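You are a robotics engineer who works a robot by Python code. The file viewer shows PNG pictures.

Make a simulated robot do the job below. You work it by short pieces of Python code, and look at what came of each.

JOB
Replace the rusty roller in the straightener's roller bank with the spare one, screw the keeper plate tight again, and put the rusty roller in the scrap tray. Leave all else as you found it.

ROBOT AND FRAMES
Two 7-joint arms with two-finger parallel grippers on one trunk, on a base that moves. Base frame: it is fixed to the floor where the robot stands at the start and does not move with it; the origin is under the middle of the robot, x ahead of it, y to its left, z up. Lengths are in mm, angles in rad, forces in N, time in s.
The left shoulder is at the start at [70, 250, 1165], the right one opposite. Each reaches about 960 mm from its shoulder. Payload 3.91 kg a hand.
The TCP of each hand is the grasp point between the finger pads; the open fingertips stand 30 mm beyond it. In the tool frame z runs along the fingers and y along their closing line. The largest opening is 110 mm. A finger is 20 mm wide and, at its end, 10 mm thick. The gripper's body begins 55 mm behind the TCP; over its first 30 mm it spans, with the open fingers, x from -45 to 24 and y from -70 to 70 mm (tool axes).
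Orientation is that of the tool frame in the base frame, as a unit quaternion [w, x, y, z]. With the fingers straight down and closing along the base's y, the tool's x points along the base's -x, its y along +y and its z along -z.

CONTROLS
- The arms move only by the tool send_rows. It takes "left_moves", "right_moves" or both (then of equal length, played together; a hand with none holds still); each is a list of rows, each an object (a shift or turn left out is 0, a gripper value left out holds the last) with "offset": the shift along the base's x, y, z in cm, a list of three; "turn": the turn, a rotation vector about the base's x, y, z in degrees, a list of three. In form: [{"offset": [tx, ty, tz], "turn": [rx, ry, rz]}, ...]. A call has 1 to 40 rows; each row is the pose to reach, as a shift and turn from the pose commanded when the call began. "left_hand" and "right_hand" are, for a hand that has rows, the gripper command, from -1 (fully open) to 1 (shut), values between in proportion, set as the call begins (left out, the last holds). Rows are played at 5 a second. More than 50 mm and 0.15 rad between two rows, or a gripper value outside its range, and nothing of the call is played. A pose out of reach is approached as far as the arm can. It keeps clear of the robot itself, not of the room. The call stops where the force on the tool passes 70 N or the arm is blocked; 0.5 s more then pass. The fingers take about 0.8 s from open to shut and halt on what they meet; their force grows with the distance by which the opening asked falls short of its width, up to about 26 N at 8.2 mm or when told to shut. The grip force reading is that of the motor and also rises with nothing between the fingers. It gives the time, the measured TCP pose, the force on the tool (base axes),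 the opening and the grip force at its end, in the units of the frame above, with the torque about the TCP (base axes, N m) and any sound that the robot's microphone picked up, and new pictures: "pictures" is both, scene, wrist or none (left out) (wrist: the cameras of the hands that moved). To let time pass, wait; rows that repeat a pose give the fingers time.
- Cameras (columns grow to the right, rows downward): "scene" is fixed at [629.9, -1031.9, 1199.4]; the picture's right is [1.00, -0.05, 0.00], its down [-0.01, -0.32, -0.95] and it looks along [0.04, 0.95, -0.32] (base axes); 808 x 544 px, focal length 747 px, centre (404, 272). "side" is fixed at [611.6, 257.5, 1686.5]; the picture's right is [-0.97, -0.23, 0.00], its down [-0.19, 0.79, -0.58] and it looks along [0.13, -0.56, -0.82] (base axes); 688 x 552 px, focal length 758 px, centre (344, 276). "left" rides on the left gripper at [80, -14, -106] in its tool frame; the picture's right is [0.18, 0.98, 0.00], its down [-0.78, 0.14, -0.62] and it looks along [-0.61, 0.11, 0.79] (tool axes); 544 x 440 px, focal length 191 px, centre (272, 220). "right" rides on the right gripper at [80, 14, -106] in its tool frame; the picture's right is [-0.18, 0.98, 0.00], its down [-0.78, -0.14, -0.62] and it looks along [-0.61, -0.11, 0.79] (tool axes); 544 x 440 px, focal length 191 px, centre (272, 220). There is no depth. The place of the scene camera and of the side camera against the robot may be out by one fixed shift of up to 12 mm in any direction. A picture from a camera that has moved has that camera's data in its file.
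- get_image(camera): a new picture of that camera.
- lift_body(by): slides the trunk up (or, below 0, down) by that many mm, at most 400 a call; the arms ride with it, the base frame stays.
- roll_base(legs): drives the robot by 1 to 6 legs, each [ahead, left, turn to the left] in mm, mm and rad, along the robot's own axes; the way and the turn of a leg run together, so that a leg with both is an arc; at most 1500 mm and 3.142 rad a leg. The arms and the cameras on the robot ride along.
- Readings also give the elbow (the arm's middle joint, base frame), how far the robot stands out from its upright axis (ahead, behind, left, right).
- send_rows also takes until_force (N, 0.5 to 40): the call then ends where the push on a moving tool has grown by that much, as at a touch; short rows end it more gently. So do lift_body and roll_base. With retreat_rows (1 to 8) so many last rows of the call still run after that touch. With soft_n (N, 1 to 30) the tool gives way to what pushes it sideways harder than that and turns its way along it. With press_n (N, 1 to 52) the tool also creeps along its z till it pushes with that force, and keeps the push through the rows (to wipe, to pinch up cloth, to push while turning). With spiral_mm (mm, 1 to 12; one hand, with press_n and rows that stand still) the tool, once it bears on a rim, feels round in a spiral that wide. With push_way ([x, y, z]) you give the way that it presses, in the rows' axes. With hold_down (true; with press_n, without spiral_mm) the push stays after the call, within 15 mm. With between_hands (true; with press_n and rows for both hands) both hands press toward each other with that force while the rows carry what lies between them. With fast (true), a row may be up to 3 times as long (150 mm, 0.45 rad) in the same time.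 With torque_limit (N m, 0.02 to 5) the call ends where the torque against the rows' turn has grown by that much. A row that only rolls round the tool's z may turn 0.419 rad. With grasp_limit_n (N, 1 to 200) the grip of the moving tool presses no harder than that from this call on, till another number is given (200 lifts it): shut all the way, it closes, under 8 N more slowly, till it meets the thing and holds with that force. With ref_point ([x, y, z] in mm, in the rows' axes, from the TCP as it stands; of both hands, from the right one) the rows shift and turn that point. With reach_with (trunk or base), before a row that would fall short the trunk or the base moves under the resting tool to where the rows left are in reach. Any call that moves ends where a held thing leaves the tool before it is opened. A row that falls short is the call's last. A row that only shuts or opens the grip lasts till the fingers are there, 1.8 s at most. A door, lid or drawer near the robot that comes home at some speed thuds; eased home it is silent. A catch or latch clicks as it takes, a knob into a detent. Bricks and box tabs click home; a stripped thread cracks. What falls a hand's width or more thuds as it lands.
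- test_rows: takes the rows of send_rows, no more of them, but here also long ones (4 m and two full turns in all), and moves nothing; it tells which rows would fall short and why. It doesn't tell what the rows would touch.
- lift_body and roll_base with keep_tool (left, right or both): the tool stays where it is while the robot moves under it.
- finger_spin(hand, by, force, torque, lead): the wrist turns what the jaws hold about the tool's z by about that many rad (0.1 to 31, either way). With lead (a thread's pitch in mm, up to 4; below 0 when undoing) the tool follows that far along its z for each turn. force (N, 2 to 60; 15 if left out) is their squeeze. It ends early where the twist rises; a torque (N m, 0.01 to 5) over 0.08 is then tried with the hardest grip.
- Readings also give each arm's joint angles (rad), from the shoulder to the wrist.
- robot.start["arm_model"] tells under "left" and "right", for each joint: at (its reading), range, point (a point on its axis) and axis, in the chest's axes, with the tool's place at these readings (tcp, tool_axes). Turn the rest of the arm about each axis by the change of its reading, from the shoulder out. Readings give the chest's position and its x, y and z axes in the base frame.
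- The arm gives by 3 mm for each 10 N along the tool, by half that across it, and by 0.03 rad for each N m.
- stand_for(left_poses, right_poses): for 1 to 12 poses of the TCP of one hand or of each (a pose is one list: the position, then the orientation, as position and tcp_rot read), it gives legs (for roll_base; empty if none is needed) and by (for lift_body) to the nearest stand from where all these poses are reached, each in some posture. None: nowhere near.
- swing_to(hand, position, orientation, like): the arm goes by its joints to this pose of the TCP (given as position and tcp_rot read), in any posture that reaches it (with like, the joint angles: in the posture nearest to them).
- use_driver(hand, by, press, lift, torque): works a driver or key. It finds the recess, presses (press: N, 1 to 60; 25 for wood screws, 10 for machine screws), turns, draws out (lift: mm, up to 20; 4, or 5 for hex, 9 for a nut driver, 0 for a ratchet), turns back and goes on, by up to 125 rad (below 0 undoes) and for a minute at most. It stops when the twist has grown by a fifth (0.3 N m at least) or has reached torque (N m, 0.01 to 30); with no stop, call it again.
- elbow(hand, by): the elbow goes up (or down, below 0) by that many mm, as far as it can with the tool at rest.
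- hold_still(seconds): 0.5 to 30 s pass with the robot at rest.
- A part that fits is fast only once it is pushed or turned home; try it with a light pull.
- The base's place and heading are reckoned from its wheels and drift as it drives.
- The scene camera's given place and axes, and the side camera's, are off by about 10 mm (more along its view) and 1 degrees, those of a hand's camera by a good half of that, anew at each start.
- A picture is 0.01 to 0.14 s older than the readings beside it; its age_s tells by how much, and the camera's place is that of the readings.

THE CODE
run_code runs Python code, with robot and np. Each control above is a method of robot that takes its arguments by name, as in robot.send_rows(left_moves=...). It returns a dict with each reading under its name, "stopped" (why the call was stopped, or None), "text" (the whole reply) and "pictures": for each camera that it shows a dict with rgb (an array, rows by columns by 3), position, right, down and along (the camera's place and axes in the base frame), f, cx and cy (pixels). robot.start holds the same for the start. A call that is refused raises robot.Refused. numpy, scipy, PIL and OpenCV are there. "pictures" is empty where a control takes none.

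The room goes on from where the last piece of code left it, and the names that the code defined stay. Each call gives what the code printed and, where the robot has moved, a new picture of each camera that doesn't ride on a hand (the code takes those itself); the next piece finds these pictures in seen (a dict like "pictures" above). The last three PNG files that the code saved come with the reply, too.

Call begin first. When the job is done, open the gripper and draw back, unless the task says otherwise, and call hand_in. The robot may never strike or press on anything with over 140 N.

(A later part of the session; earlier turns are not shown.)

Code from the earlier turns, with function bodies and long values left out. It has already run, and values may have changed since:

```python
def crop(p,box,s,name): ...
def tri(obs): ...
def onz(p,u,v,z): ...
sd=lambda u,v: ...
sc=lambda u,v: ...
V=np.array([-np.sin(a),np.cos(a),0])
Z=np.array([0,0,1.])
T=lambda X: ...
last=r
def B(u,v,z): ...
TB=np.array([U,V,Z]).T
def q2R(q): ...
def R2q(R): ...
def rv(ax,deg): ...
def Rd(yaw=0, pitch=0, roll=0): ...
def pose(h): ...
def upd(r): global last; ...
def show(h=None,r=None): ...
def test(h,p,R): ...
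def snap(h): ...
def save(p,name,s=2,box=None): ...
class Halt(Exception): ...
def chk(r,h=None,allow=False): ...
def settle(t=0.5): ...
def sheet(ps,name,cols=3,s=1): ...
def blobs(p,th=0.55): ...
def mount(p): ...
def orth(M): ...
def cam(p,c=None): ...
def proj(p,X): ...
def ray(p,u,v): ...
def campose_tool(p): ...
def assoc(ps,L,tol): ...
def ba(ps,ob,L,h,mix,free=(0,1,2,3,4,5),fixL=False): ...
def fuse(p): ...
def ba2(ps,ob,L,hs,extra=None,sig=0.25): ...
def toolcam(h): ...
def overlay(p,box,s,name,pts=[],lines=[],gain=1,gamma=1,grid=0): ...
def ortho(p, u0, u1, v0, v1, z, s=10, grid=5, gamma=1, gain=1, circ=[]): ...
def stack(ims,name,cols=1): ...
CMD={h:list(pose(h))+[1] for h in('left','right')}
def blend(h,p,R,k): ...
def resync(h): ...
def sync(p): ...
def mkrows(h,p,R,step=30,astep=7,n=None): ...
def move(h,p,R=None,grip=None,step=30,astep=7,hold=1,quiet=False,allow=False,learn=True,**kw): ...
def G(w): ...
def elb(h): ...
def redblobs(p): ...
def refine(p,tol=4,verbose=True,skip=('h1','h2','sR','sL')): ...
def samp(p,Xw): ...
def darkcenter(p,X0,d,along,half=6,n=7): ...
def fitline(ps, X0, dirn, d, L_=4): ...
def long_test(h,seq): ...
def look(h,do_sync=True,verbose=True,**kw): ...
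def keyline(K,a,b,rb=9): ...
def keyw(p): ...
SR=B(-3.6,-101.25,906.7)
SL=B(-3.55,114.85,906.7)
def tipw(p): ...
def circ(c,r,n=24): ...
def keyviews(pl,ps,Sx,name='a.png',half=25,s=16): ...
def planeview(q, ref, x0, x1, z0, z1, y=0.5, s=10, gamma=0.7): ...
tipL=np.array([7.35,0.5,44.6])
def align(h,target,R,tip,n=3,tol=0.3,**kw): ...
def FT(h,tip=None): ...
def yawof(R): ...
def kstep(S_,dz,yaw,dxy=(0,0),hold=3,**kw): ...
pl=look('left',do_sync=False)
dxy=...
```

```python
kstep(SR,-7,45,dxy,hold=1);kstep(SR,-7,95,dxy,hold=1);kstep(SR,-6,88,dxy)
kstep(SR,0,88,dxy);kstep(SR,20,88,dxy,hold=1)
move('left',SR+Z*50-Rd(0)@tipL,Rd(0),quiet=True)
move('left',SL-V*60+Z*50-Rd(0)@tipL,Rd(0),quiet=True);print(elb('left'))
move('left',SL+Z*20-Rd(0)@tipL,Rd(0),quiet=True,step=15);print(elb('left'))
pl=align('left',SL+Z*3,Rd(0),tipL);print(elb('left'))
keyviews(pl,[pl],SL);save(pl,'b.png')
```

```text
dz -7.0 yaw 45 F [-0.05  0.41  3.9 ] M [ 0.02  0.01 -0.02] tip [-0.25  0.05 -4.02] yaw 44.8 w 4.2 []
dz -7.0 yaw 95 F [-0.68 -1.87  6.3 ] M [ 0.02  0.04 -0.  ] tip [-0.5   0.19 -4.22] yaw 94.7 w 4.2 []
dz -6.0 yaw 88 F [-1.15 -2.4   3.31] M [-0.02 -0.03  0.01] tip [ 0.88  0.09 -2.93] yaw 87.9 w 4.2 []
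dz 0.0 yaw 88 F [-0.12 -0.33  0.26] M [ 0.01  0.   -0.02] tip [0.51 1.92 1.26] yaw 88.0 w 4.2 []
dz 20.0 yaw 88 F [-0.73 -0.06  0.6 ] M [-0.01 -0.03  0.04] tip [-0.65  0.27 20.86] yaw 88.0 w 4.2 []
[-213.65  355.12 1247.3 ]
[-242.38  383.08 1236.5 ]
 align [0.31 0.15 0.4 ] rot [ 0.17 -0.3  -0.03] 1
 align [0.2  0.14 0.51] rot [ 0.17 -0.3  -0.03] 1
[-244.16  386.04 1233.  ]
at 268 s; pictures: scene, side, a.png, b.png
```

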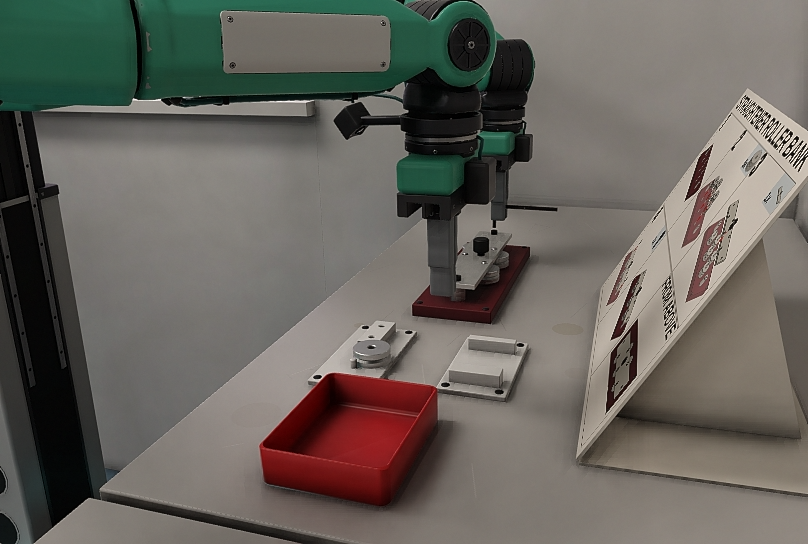

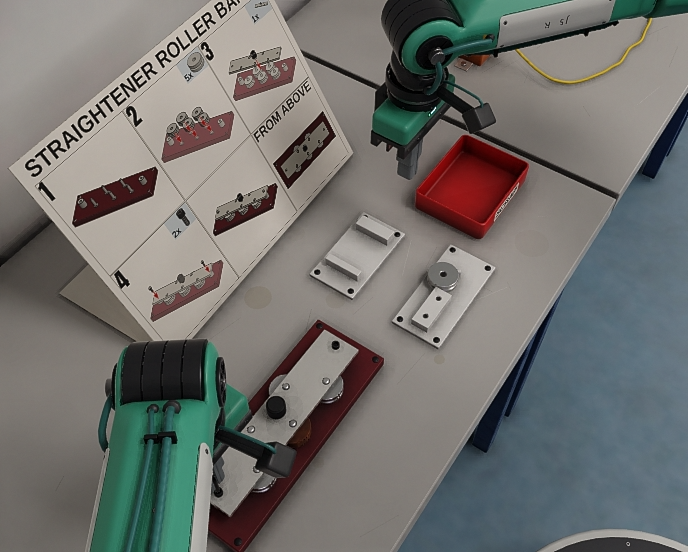

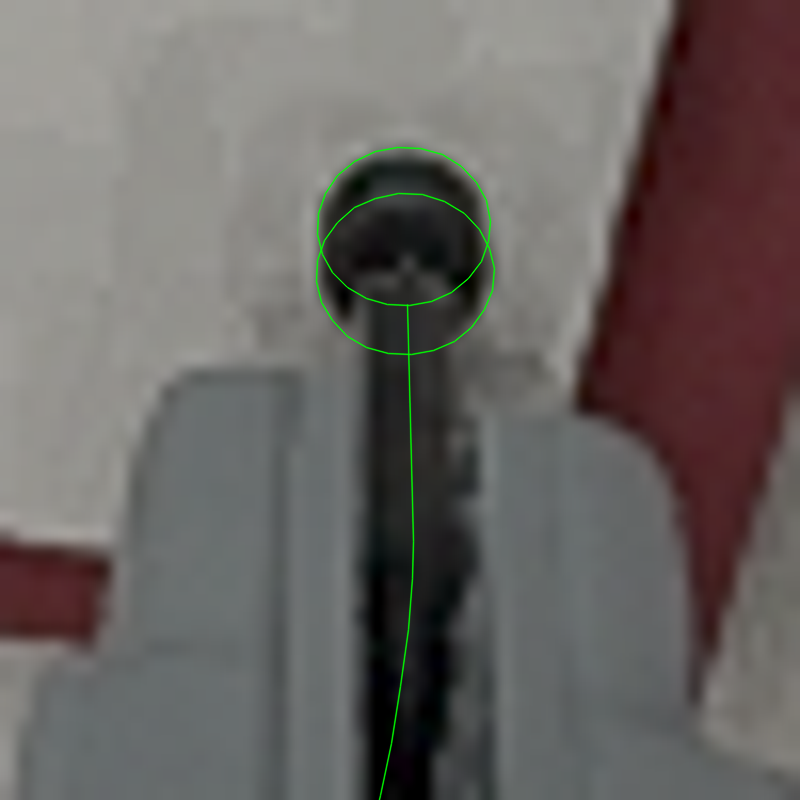

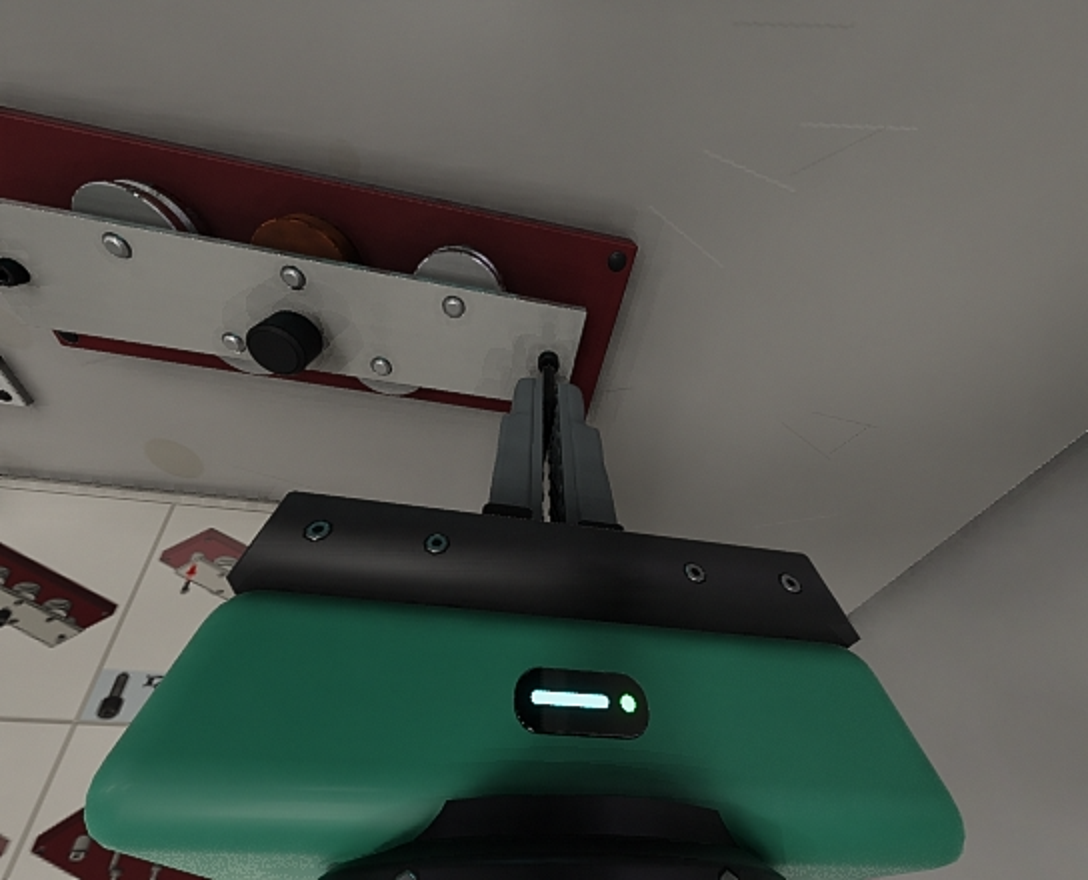

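```python
def seat_key(S_,yaw,way=1):
    dxy=np.zeros(2)
    for dz in (0,-1.5,-3,-4.5,-6,-7.5):
        F,M=kstep(S_,dz,yaw,dxy);dxy+=F[:2]*0.08
        if F[2]>3.5:break
    if dz>-5:
        for i in range(16):
            yaw+=5*way;F,M=kstep(S_,dz,yaw,dxy);dxy+=F[:2]*0.06
            if F[2]<2.3:break
        for dz in (-5,-6.5,-8):
            F,M=kstep(S_,dz,yaw,dxy);dxy+=F[:2]*0.08
            if F[2]>6:break
    return dz,yaw,dxy
dz,yaw,dxy=seat_key(SL,0,-1)
pl=look('left',do_sync=False);print(TB.T@(tipw(pl)-SL));keyviews(pl,[pl],SL)
```

```text
dz 0.0 yaw 0 F [-0.29 -0.07 -0.27] M [-0.   -0.   -0.02] tip [0.82 1.66 0.26] yaw -0.1 w 4.2 []
dz -1.5 yaw 0 F [0.12 0.01 0.  ] M [ 0.04 -0.02 -0.02] tip [ 1.2   0.09 -1.44] yaw -0.1 w 4.2 []
dz -3.0 yaw 0 F [-0.43 -0.25  1.92] M [-0.02  0.01 -0.04] tip [ 0.16 -0.5  -2.02] yaw -0.1 w 4.2 []
dz -4.5 yaw 0 F [-0.71  0.73  5.05] M [-0.02  0.    0.03] tip [ 0.18 -0.51 -2.02] yaw -0.1 w 4.2 []
dz -4.5 yaw -5 F [-1.24  0.51  5.17] M [0.02 0.   0.  ] tip [ 0.26 -0.58 -1.9 ] yaw -4.8 w 4.2 []
dz -4.5 yaw -10 F [-0.86  0.9   4.34] M [ 0.01  0.04 -0.01] tip [ 0.17 -0.09 -1.57] yaw -9.9 w 4.2 []
dz -4.5 yaw -15 F [-2.28  1.26  4.37] M [-0.01 -0.02 -0.01] tip [-0.25  0.23 -1.47] yaw -14.7 w 4.2 []
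dz -4.5 yaw -20 F [-0.04  0.55  4.41] M [-0.    0.01 -0.01] tip [-0.21  0.37 -1.49] yaw -19.9 w 4.2 []
dz -4.5 yaw -25 F [ 0.55 -0.    3.8 ] M [-0.01  0.04 -0.03] tip [-0.12 -0.16 -1.27] yaw -24.8 w 4.2 []
dz -4.5 yaw -30 F [0.47 0.3  3.82] M [ 0.01  0.03 -0.03] tip [ 0.02 -0.17 -1.28] yaw -29.8 w 4.2 []
dz -4.5 yaw -35 F [0.03 0.62 4.04] M [ 0.   -0.04  0.05] tip [-0.51  0.3  -1.93] yaw -34.8 w 4.2 []
dz -4.5 yaw -40 F [0.42 0.03 4.33] M [ 0.01 -0.03 -0.02] tip [-0.45  1.71 -1.14] yaw -39.8 w 4.2 []
dz -4.5 yaw -45 F [-1.37 -0.53  4.79] M [-0.03  0.02 -0.07] tip [-0.49  1.68 -1.31] yaw -44.8 w 4.2 []
dz -4.5 yaw -50 F [ 1.14 -0.24  0.73] M [ 0.04 -0.04 -0.03] tip [ 1.31  0.38 -4.09] yaw -49.8 w 4.2 []
dz -5.0 yaw -50 F [ 1.39  0.4  -0.11] M [ 0.01 -0.    0.02] tip [ 1.37  0.46 -4.1 ] yaw -49.9 w 4.2 []
dz -6.5 yaw -50 F [0.36 1.08 1.99] M [ 0.   -0.01 -0.02] tip [ 1.43  0.5  -4.58] yaw -49.8 w 4.2 []
dz -8.0 yaw -50 F [-0.42  1.21  4.69] M [0.   0.02 0.  ] tip [ 1.46  0.41 -4.58] yaw -49.8 w 4.2 []
refined ['r3'] [-0.79 -0.64  0.02] max 0.04 tcp [  1.19 108.7  946.73]
[ 0.4  -0.04 -4.55]
at 286 s; pictures: scene, side, a.png
```

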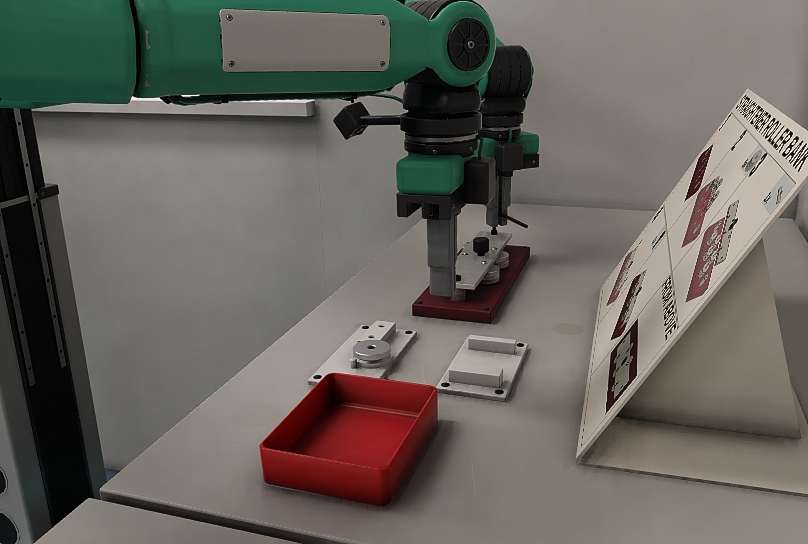

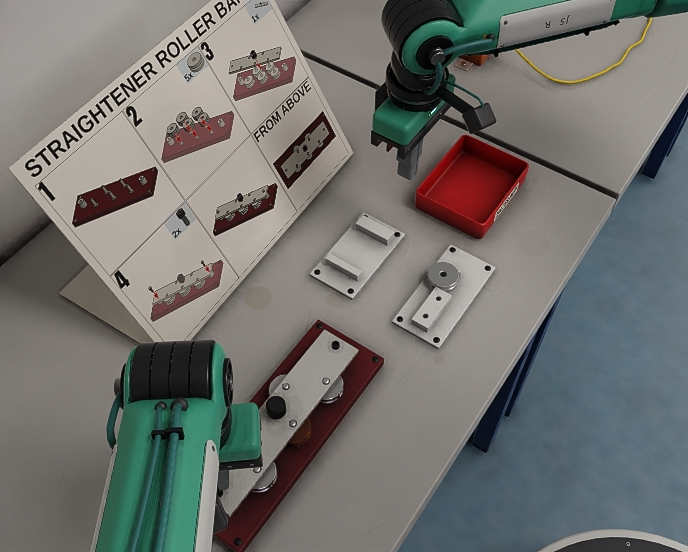

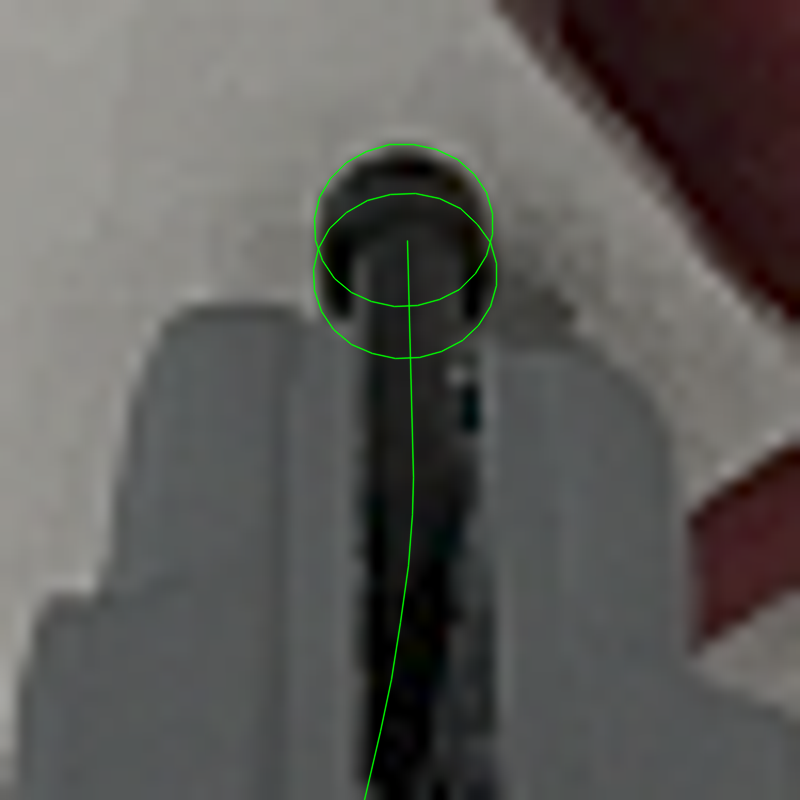

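```python
for yaw in (-55,-60,-65,-70,-75,-80):
    F,M=kstep(SL,-8.5,yaw,dxy);dxy+=F[:2]*0.07
    if abs(M[2])>0.25:break
for yaw in list(range(yaw+5,-20,5))+[0,30,60,95]:
    F,M=kstep(SL,-8,yaw,dxy);dxy+=F[:2]*0.07
    if abs(M[2])>0.45 or last['left_gripper_width']>5.5:break
print(elb('left'))
```

```text
dz -8.5 yaw -55 F [-0.1   1.25  6.98] M [ 0.   -0.01  0.  ] tip [ 1.38  0.3  -4.61] yaw -54.9 w 4.2 []
dz -8.5 yaw -60 F [-0.3   1.63  9.5 ] M [-0.03 -0.04 -0.01] tip [-0.13  0.03 -3.98] yaw -59.8 w 4.2 []
dz -8.5 yaw -65 F [0.94 0.69 9.01] M [-0.02  0.    0.01] tip [-0.06  0.09 -4.01] yaw -64.9 w 4.2 []
dz -8.5 yaw -70 F [-0.56 -0.25  9.03] M [-0.04  0.04  0.01] tip [ 1.36  0.72 -4.21] yaw -69.9 w 4.2 []
dz -8.5 yaw -75 F [0.43 0.81 8.97] M [-0.04 -0.    0.03] tip [ 0.77  0.5  -4.31] yaw -74.9 w 4.2 []
dz -8.5 yaw -80 F [0.48 0.74 6.31] M [-0.02 -0.03  0.01] tip [ 0.85  0.41 -4.31] yaw -79.7 w 4.2 []
dz -8.0 yaw -75 F [0.19 0.08 7.09] M [-0.02 -0.01  0.  ] tip [ 0.81  0.51 -4.31] yaw -75.5 w 4.2 []
dz -8.0 yaw -70 F [0.27 0.27 6.95] M [-0.01  0.06 -0.04] tip [ 0.62  0.86 -4.31] yaw -70.1 w 4.2 []
dz -8.0 yaw -65 F [0.38 0.13 6.79] M [-0.02  0.03 -0.03] tip [-0.52 -0.09 -5.11] yaw -65.2 w 4.2 []
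dz -8.0 yaw -60 F [0.01 0.26 6.58] M [-0.03  0.02  0.  ] tip [-0.1   0.68 -4.21] yaw -60.2 w 4.2 []
dz -8.0 yaw -55 F [-0.64  1.73  7.3 ] M [-0.04  0.01  0.01] tip [ 0.09  0.84 -3.9 ] yaw -55.4 w 4.2 []
dz -8.0 yaw -50 F [-0.41  0.46  6.85] M [-0.04 -0.05  0.02] tip [ 0.09  1.01 -3.3 ] yaw -50.3 w 4.2 []
dz -8.0 yaw -45 F [-1.4  -0.3   6.78] M [-0.02 -0.02 -0.04] tip [ 0.17 -0.33 -3.98] yaw -45.3 w 4.2 []
dz -8.0 yaw -40 F [-1.85 -0.61  7.09] M [-0.02 -0.02  0.01] tip [ 0.26 -0.09 -4.39] yaw -40.2 w 4.2 []
dz -8.0 yaw -35 F [0.38 0.16 6.6 ] M [-0.01  0.04  0.  ] tip [ 0.26  0.   -4.32] yaw -35.2 w 4.2 []
dz -8.0 yaw -30 F [-0.12  0.04  6.35] M [-0.    0.03  0.01] tip [-0.72  1.18 -4.8 ] yaw -30.3 w 4.2 []
dz -8.0 yaw -25 F [-1.94 -0.1   6.64] M [-0.01 -0.01 -0.02] tip [ 0.28  0.91 -4.57] yaw -25.4 w 4.2 []
dz -8.0 yaw 0 F [0.62 1.15 6.93] M [ 0.   -0.03 -0.01] tip [ 1.39 -0.95 -4.5 ] yaw 0.0 w 4.2 []
dz -8.0 yaw 30 F [-1.29 -0.25  6.91] M [-0.    0.02 -0.03] tip [-0.09  0.57 -3.9 ] yaw 29.9 w 4.2 []
dz -8.0 yaw 60 F [-2.94 -0.33  9.12] M [ 0.01 -0.02  0.01] tip [ 0.04  0.39 -3.88] yaw 60.0 w 4.2 []
dz -8.0 yaw 95 F [-0.37 -0.34  6.36] M [ 0.02  0.02 -0.03] tip [-0.79  0.44 -3.7 ] yaw 95.0 w 4.2 []
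[-254.68  390.57 1208.4 ]
at 315 s; pictures: scene, side
```

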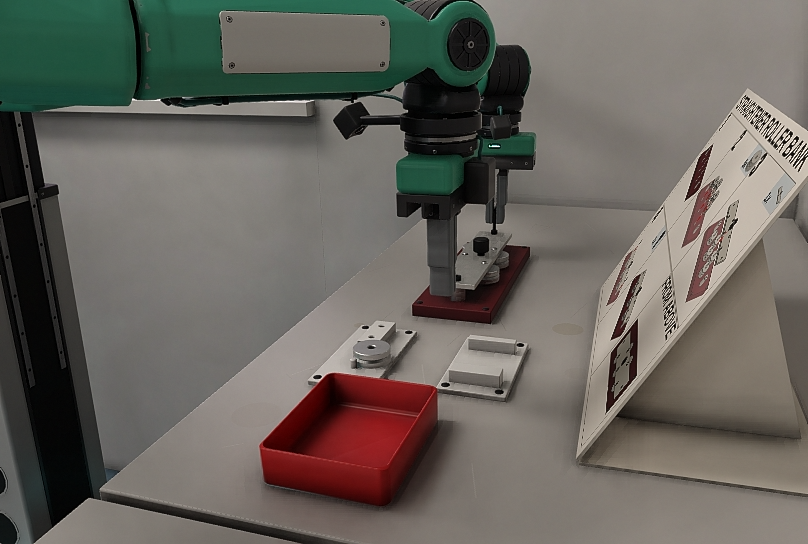

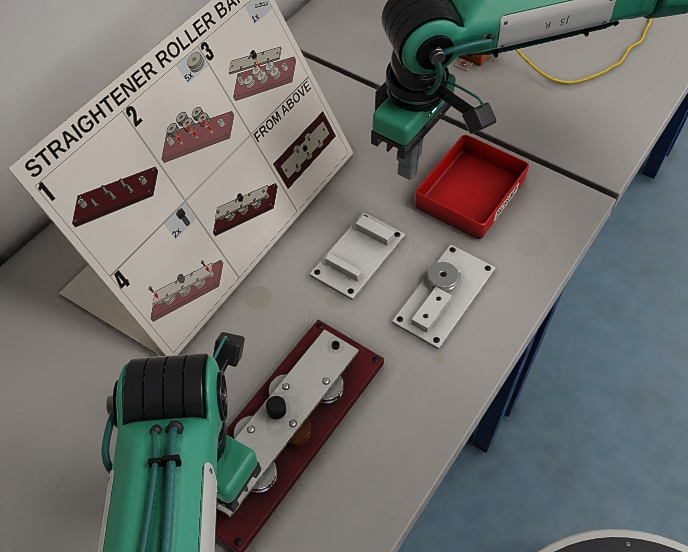

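```python
kstep(SL,-6,88,dxy);kstep(SL,0,88,dxy);kstep(SL,25,88,dxy,hold=1)
move('left',B(20,115,1000),Rd(0),quiet=True);print(elb('left'))
def left_steps(pts,R=None):
    for x in pts:
        move('left',B(*x),R,quiet=True,hold=0);e=elb('left');print(x,e)
        if e[1]>425:raise Halt('elbow')
left_steps([(60,140,1000),(90,180,1000),(110,220,1000),(125,260,1000),(135,290,1000)],Rd(0))
TIPS=np.array([0,0,30.])
move('right',B(0,-150,990),Rd(-90),grip=G(22),quiet=True)
move('right',SR+Z*(30+15),Rd(-130),quiet=True)
pr=align('right',SR+Z*4,Rd(-130),TIPS)
overlay(pr,(220,130,320,230),9,'a.png',lines=[proj(cam(pr),circ(SR,5))],gamma=.7)
```

```text
dz -6.0 yaw 88 F [ 1.14 -0.61  1.94] M [-0.01 -0.    0.01] tip [ 0.71 -0.52 -4.59] yaw 88.0 w 4.2 []
dz 0.0 yaw 88 F [ 0.01 -0.51 -0.15] M [ 0.02  0.01 -0.  ] tip [-1.49  0.05  1.19] yaw 88.0 w 4.2 []
dz 25.0 yaw 88 F [ 0.19 -0.78 -0.3 ] M [ 0.04  0.01 -0.02] tip [ 0.19  0.7  25.59] yaw 88.0 w 4.2 []
[-236.85  383.17 1243.4 ]
(60, 140, 1000) [-228.23  373.84 1248.  ]
(90, 180, 1000) [-229.39  374.36 1252.5 ]
(110, 220, 1000) [-228.01  373.82 1253.2 ]
(125, 260, 1000) [-226.32  376.39 1249.8 ]
(135, 290, 1000) [-224.14  374.34 1251.3 ]
 align [ 0.18 -0.55  0.54] rot [-0.2   0.1  -0.25] 3
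 align [0.38 0.02 0.49] rot [-0.06 -0.33  0.23] 3
 align [-0.04 -0.03 -0.66] rot [0.24 0.32 0.24] 3
at 335 s; pictures: scene, side, a.png
```

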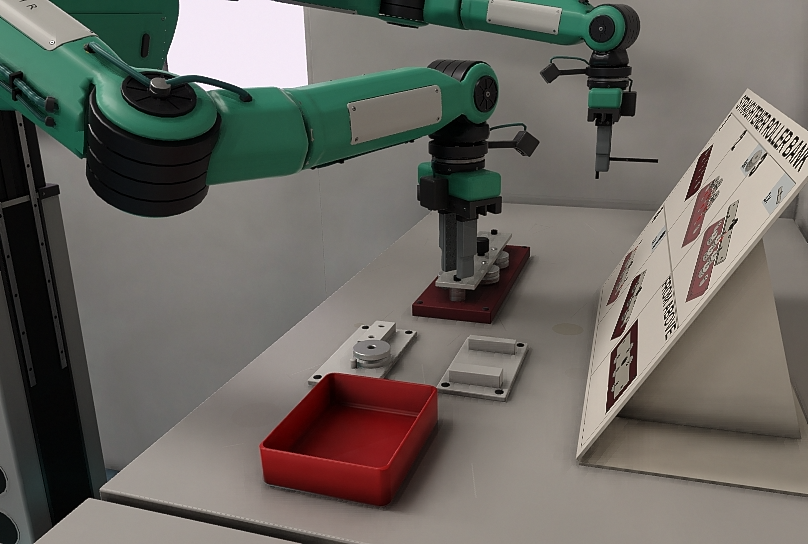

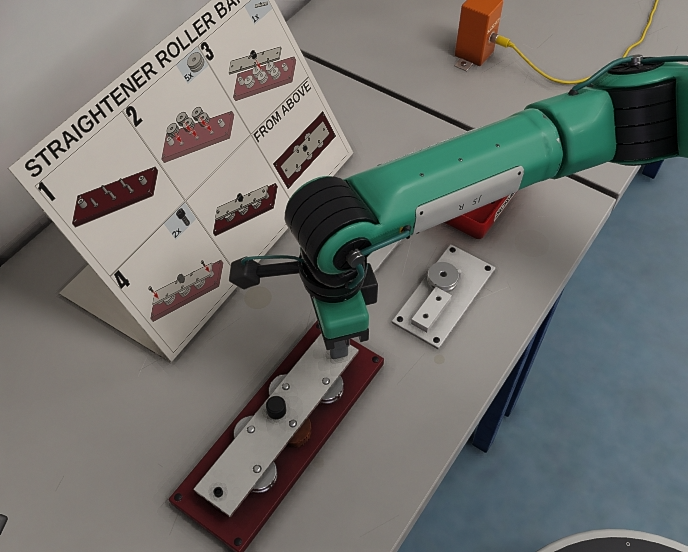

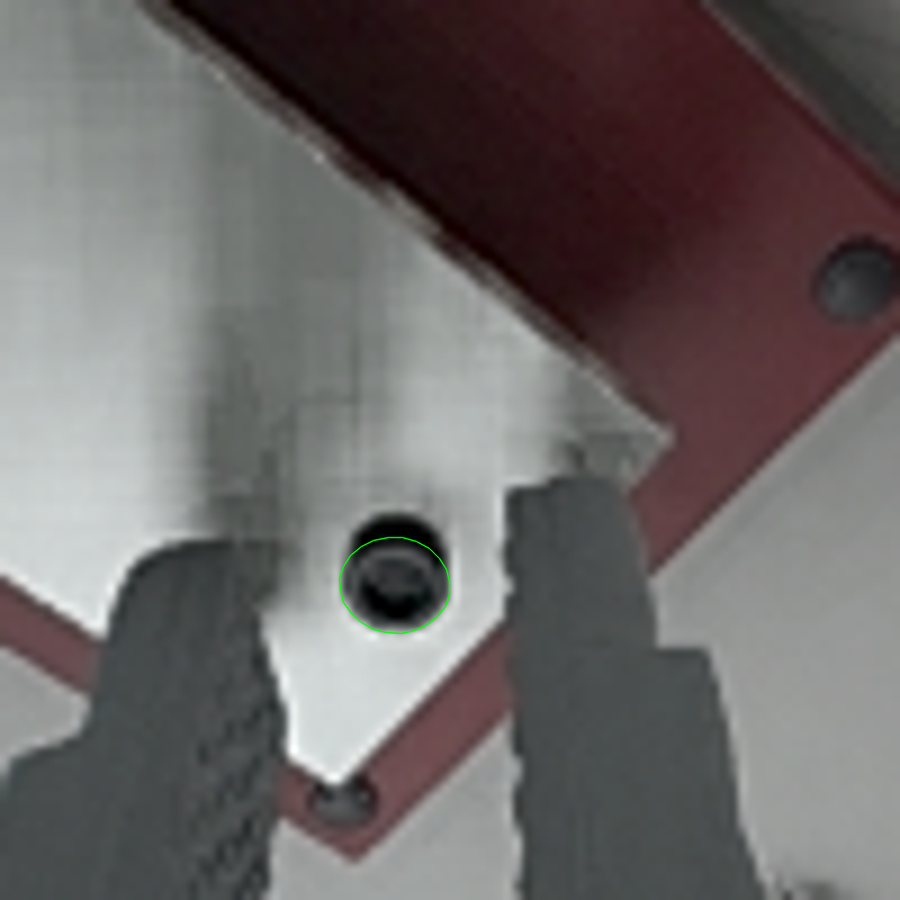

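```python
def rstep(X,R,tip=TIPS,h='right',hold=3,**kw):
    move(h,X-R@tip,R,quiet=True,learn=False,hold=hold,**kw)
    F,M=FT(h,tip);p,Rm=pose(h)
    print('to',T(X),'F',F,'M',M,'at',T(p+Rm@tip),'w',last[h+'_gripper_width'],[l for l in last['text'].split('\n') if 'sound' in l or 'heard' in l])
    return F,M
for dz in (-3,-4.5,-5.5,-6.5,-7.5,-8.5):
    F,M=rstep(SR+Z*dz,Rd(-130))
    if F[2]>2:break
pr=look('right',do_sync=False);print(T(pr['tp']+pr['tR']@TIPS))
rstep(SR+Z*(dz+F[2]*0.3+1.0),Rd(-130))
r=upd(robot.finger_spin(hand='right',by=-12.5,force=12,lead=-1));resync('right');show('right')
pr=look('right');print(T(pr['tp']+pr['tR']@TIPS))
overlay(pr,(220,130,320,230),9,'a.png',lines=[proj(cam(pr),circ(SR,5)),proj(cam(pr),circ(SR+2.3*Z,5))],gamma=.7)
```

```text
to [  -3.6  -101.25  903.7 ] F [ 0.22  0.26 -0.34] M [ 0.01  0.   -0.02] at [  -3.57 -100.62  904.3 ] w 22.2 []
to [  -3.6  -101.25  902.2 ] F [-0.21 -0.36 -0.06] M [0.04 0.   0.02] at [  -1.97 -101.18  903.1 ] w 22.2 []
to [  -3.6  -101.25  901.2 ] F [-0.41 -0.3  -0.06] M [ 0.01 -0.01 -0.01] at [ -2.35 -99.62 901.7 ] w 22.2 []
to [  -3.6  -101.25  900.2 ] F [ 1.15 -0.45  2.24] M [ 0.05  0.04 -0.03] at [ -2.18 -99.64 901.3 ] w 21.6 []
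refined ['kb2', 'kb3', 'r2'] [-0.15 -0.09  0.01] max 0.05 tcp [  -3.46 -100.47  930.92]
[  -3.27 -100.57  900.92]
to [  -3.6  -101.25  901.87] F [-0.34 -0.01  0.27] M [ 0.02 -0.03 -0.02] at [ -2.21 -99.99 902.1 ] w 22.1 []
right T [  -3.53 -101.29  933.4 ] z [ 0.02 -0.   -1.  ] x [0.69 0.73 0.01] F [ 0.14  0.48 -0.7 ] M [ 0.02 -0.03 -0.03] w 17.2 g 0.0 q [ 1.19  0.2  -1.53  1.39 -1.95  1.46  0.39]
['stops so far: 1', 'fingers rolled: -12.497', 'strokes: 6']
refined ['kb2', 'kb3', 'sb3', 'r2'] [ 0.19 -0.24  0.41] max 0.08 tcp [  -3.85 -101.24  933.61]
[  -3.31 -101.29  903.62]
at 396 s; pictures: scene, side, a.png
```

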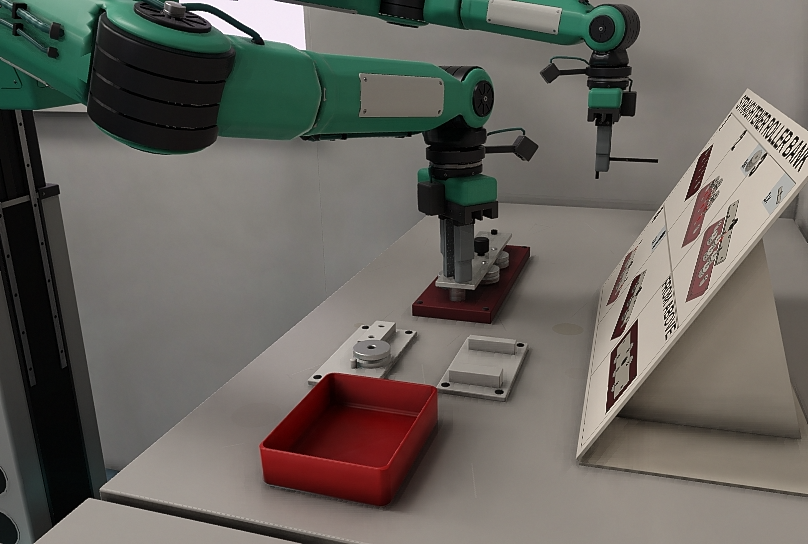

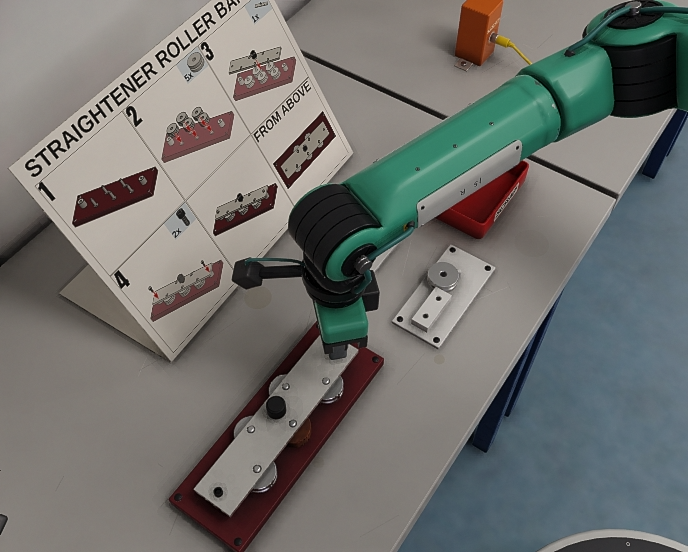

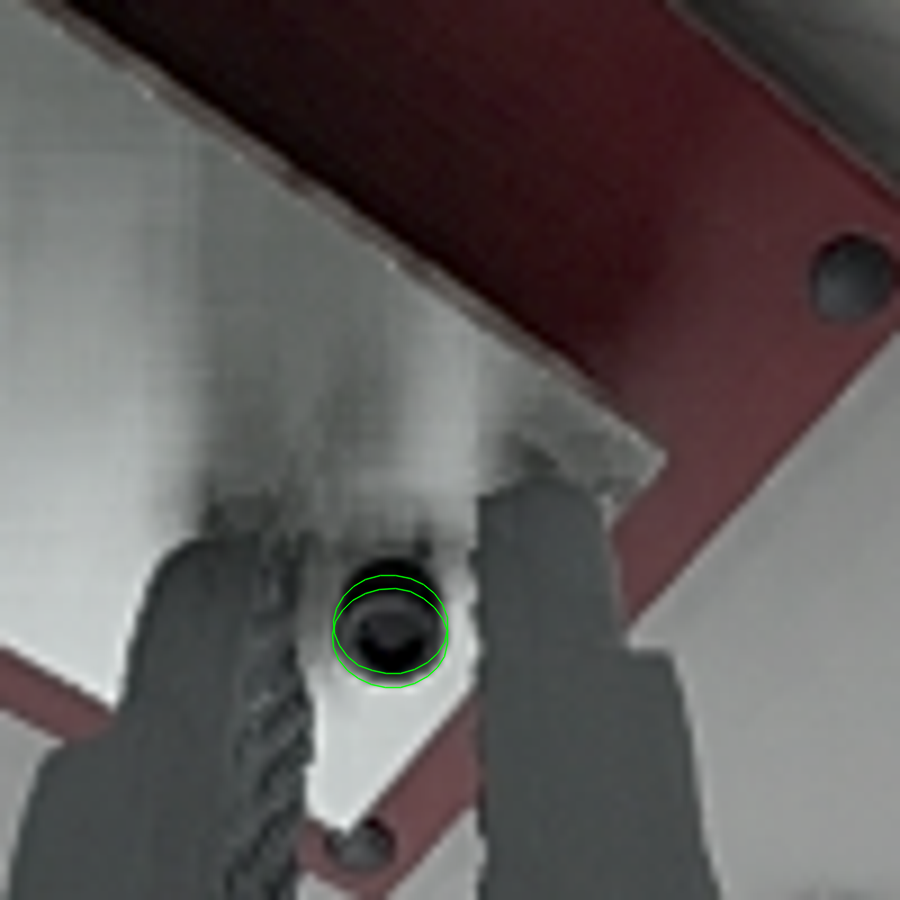

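```python
pr=align('right',SR+Z*(2.3-7),Rd(-130),TIPS)
r=upd(robot.finger_spin(hand='right',by=-25,force=12,lead=-1));resync('right');show('right')
pr=look('right');print(T(pr['tp']+pr['tR']@TIPS))
overlay(pr,(220,130,320,230),9,'a.png',lines=[proj(cam(pr),circ(SR+6.3*Z,5))],gamma=.7)
```

```text
align [0.11 0.21 0.53] rot [0.18 0.01 0.04] 4
right T [  -3.05 -100.89  939.4 ] z [-0.01  0.   -1.  ] x [-0.75 -0.66  0.  ] F [ 0.59 -0.42 -0.3 ] M [ 0.02 -0.02 -0.01] w 9.0 g 13.0 q [ 1.37  0.18 -1.78  1.38 -1.72  1.29 -2.62]
STOPPED it has come off its thread and is still held
['stops so far: 1', 'fingers rolled: -18.675', 'strokes: 7', 'stopped: it has come off its thread and is still held']
refined ['kb2', 'kb3', 'sb3', 'r1', 'r2'] [-0.71 -0.45 -0.15] max 0.1 tcp [  -3.99 -101.36  939.26]
[  -4.15 -101.32  909.26]
at 464 s; pictures: scene, side, a.png
```

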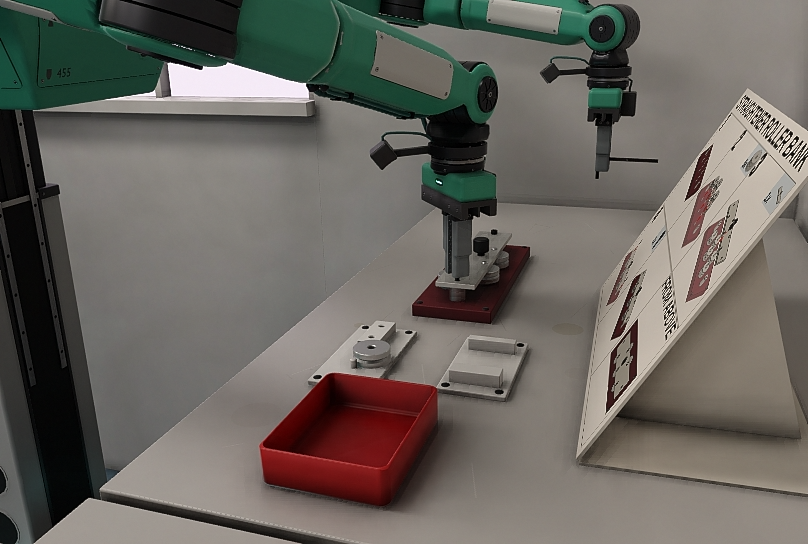

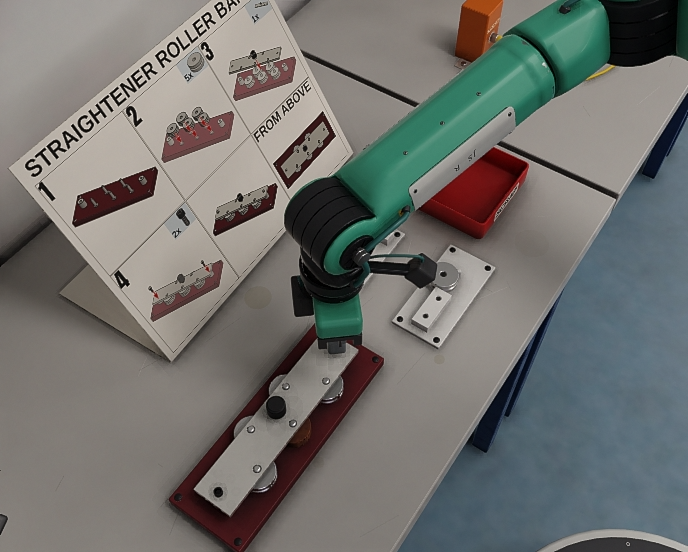

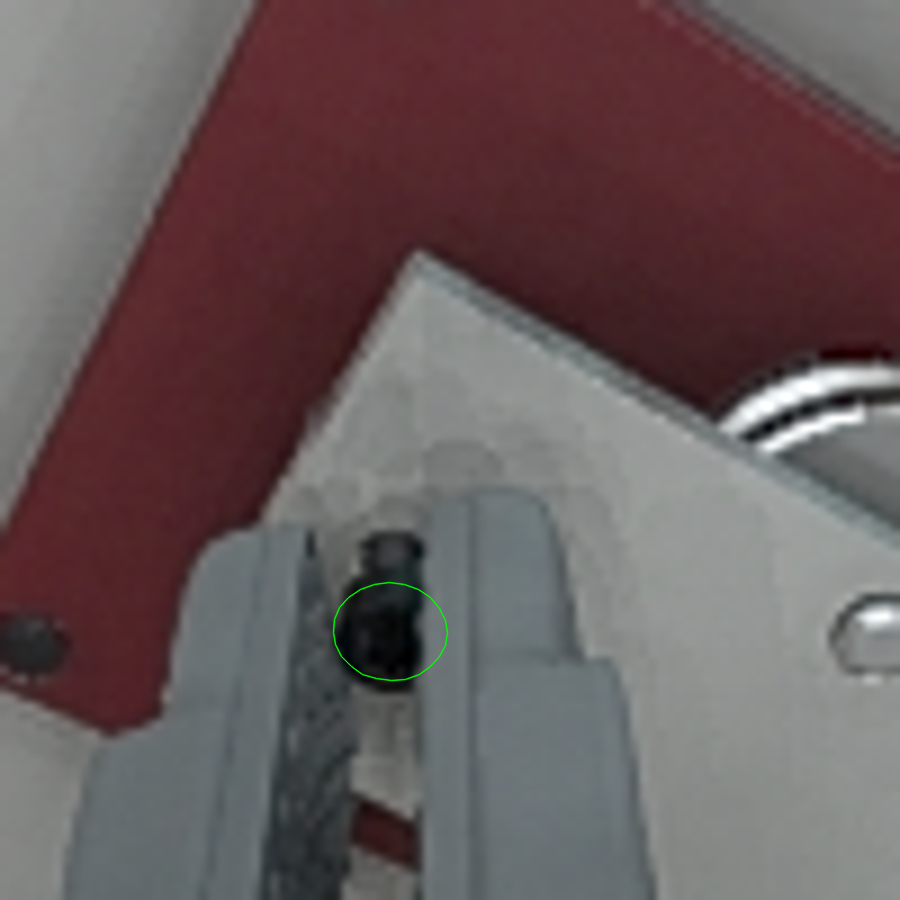

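```python
Rr=CMD['right'][1];print(yawof(Rr));p0=pr['tp']+pr['tR']@TIPS
for dz in (2,5,10,20,35):
    F,M=rstep(p0+Z*dz,Rr,hold=2)
    if abs(F[2])>3:break
pr=look('right');sc_=robot.get_image(camera='scene')['pictures']['scene']
stack([overlay(pr,(220,130,320,230),9,None,gamma=.7),overlay(sc_,(430,225,490,285),15,None)],'a.png',2)
```

```text
41.2929206764602
to [  -4.15 -101.32  911.26] F [-0.21  0.16  0.33] M [ 0.02 -0.01  0.02] at [  -3.95 -102.04  911.6 ] w 9.0 []
to [  -4.15 -101.32  914.26] F [-0.13  0.18 -0.01] M [-0.02  0.01  0.  ] at [  -4.38 -102.31  915.  ] w 9.0 []
to [  -4.15 -101.32  919.26] F [-0.18  0.03  0.09] M [-0.02 -0.01  0.01] at [  -4.38 -100.91  920.2 ] w 9.0 []
to [  -4.15 -101.32  929.26] F [ 0.06 -0.38  0.08] M [-0.02 -0.01  0.02] at [  -5.01 -101.04  930.8 ] w 9.0 []
to [  -4.15 -101.32  944.26] F [-0.02 -0.23  0.2 ] M [-0.   -0.03  0.01] at [  -3.69 -101.3   946.2 ] w 9.0 []
refined ['kb1', 'kb2', 'kb3', 'sb3', 'r1', 'r2'] [ 0.1  -0.02 -0.36] max 0.11 tcp [  -3.92 -101.28  976.19]
at 469 s; pictures: scene, side, a.png
```

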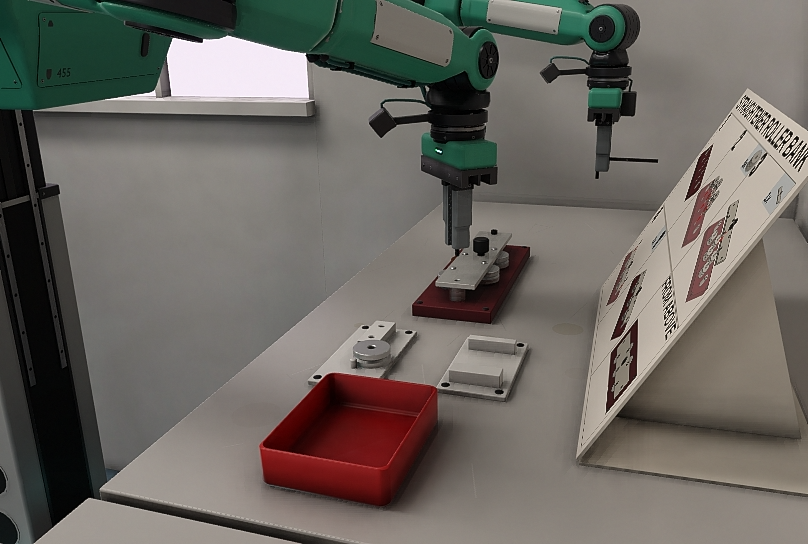

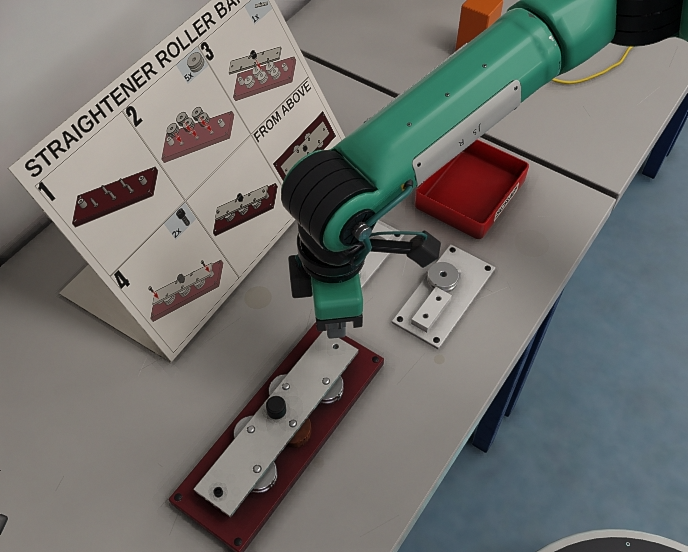

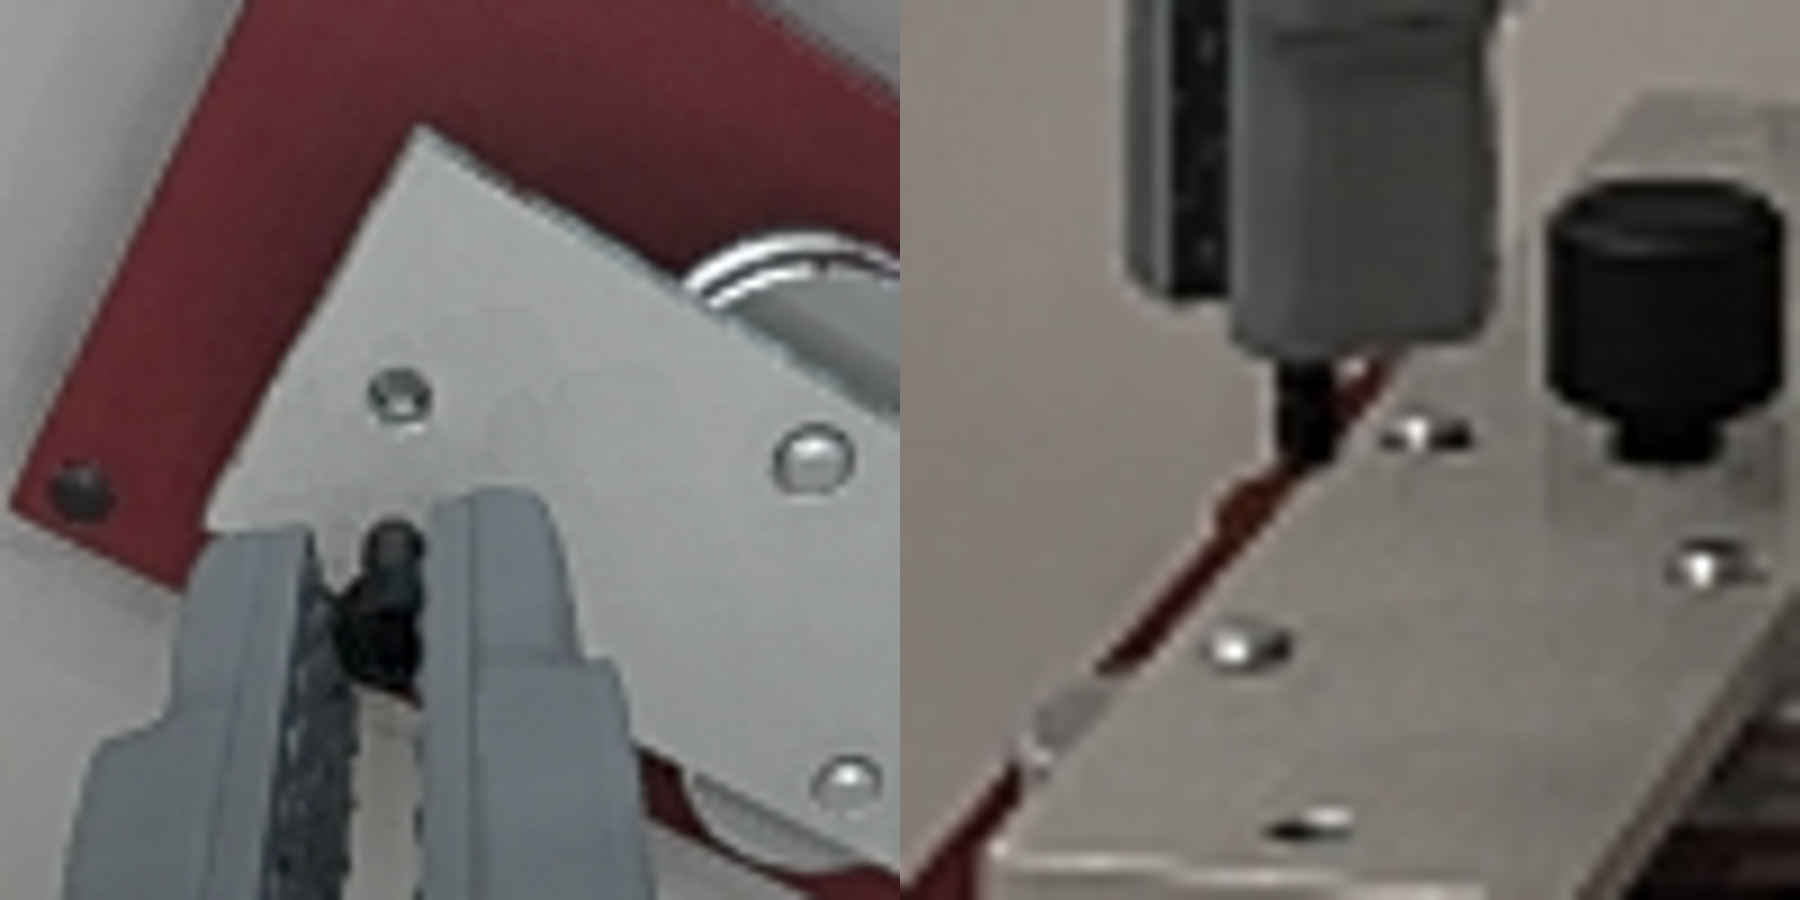

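```python
H1=B(-64.1,-244.35,877.6);H2=B(-64.05,-212.4,877.6)
move('right',B(-40,-200,980),Rd(-30),quiet=True)
move('right',H1+Z*70,Rd(-90),quiet=True)
tipS=np.array([0,0,40.])
pr=align('right',H1+Z*8,Rd(-90),tipS)
def screwview(p,Hc,tip,name='a.png'):
    c=cam(p);tw=p['tp']+p['tR']@tip
    return overlay(p,(235,150,295,220),14,name,lines=[proj(c,circ(Hc,3.5)),proj(c,circ(tw,3)),proj(c,circ(tw+Z*17,5))],gamma=.7)
screwview(pr,H1,tipS);
```

```text
align [-0.47 -0.67 -1.28] rot [-0.4   0.22  0.22] 6
 align [ 0.42 -0.71  0.79] rot [ 0.21  0.03 -0.31] 6
 align [ 0.52 -0.37  0.73] rot [ 0.14 -0.04  0.21] 6
at 477 s; pictures: scene, side, a.png
```

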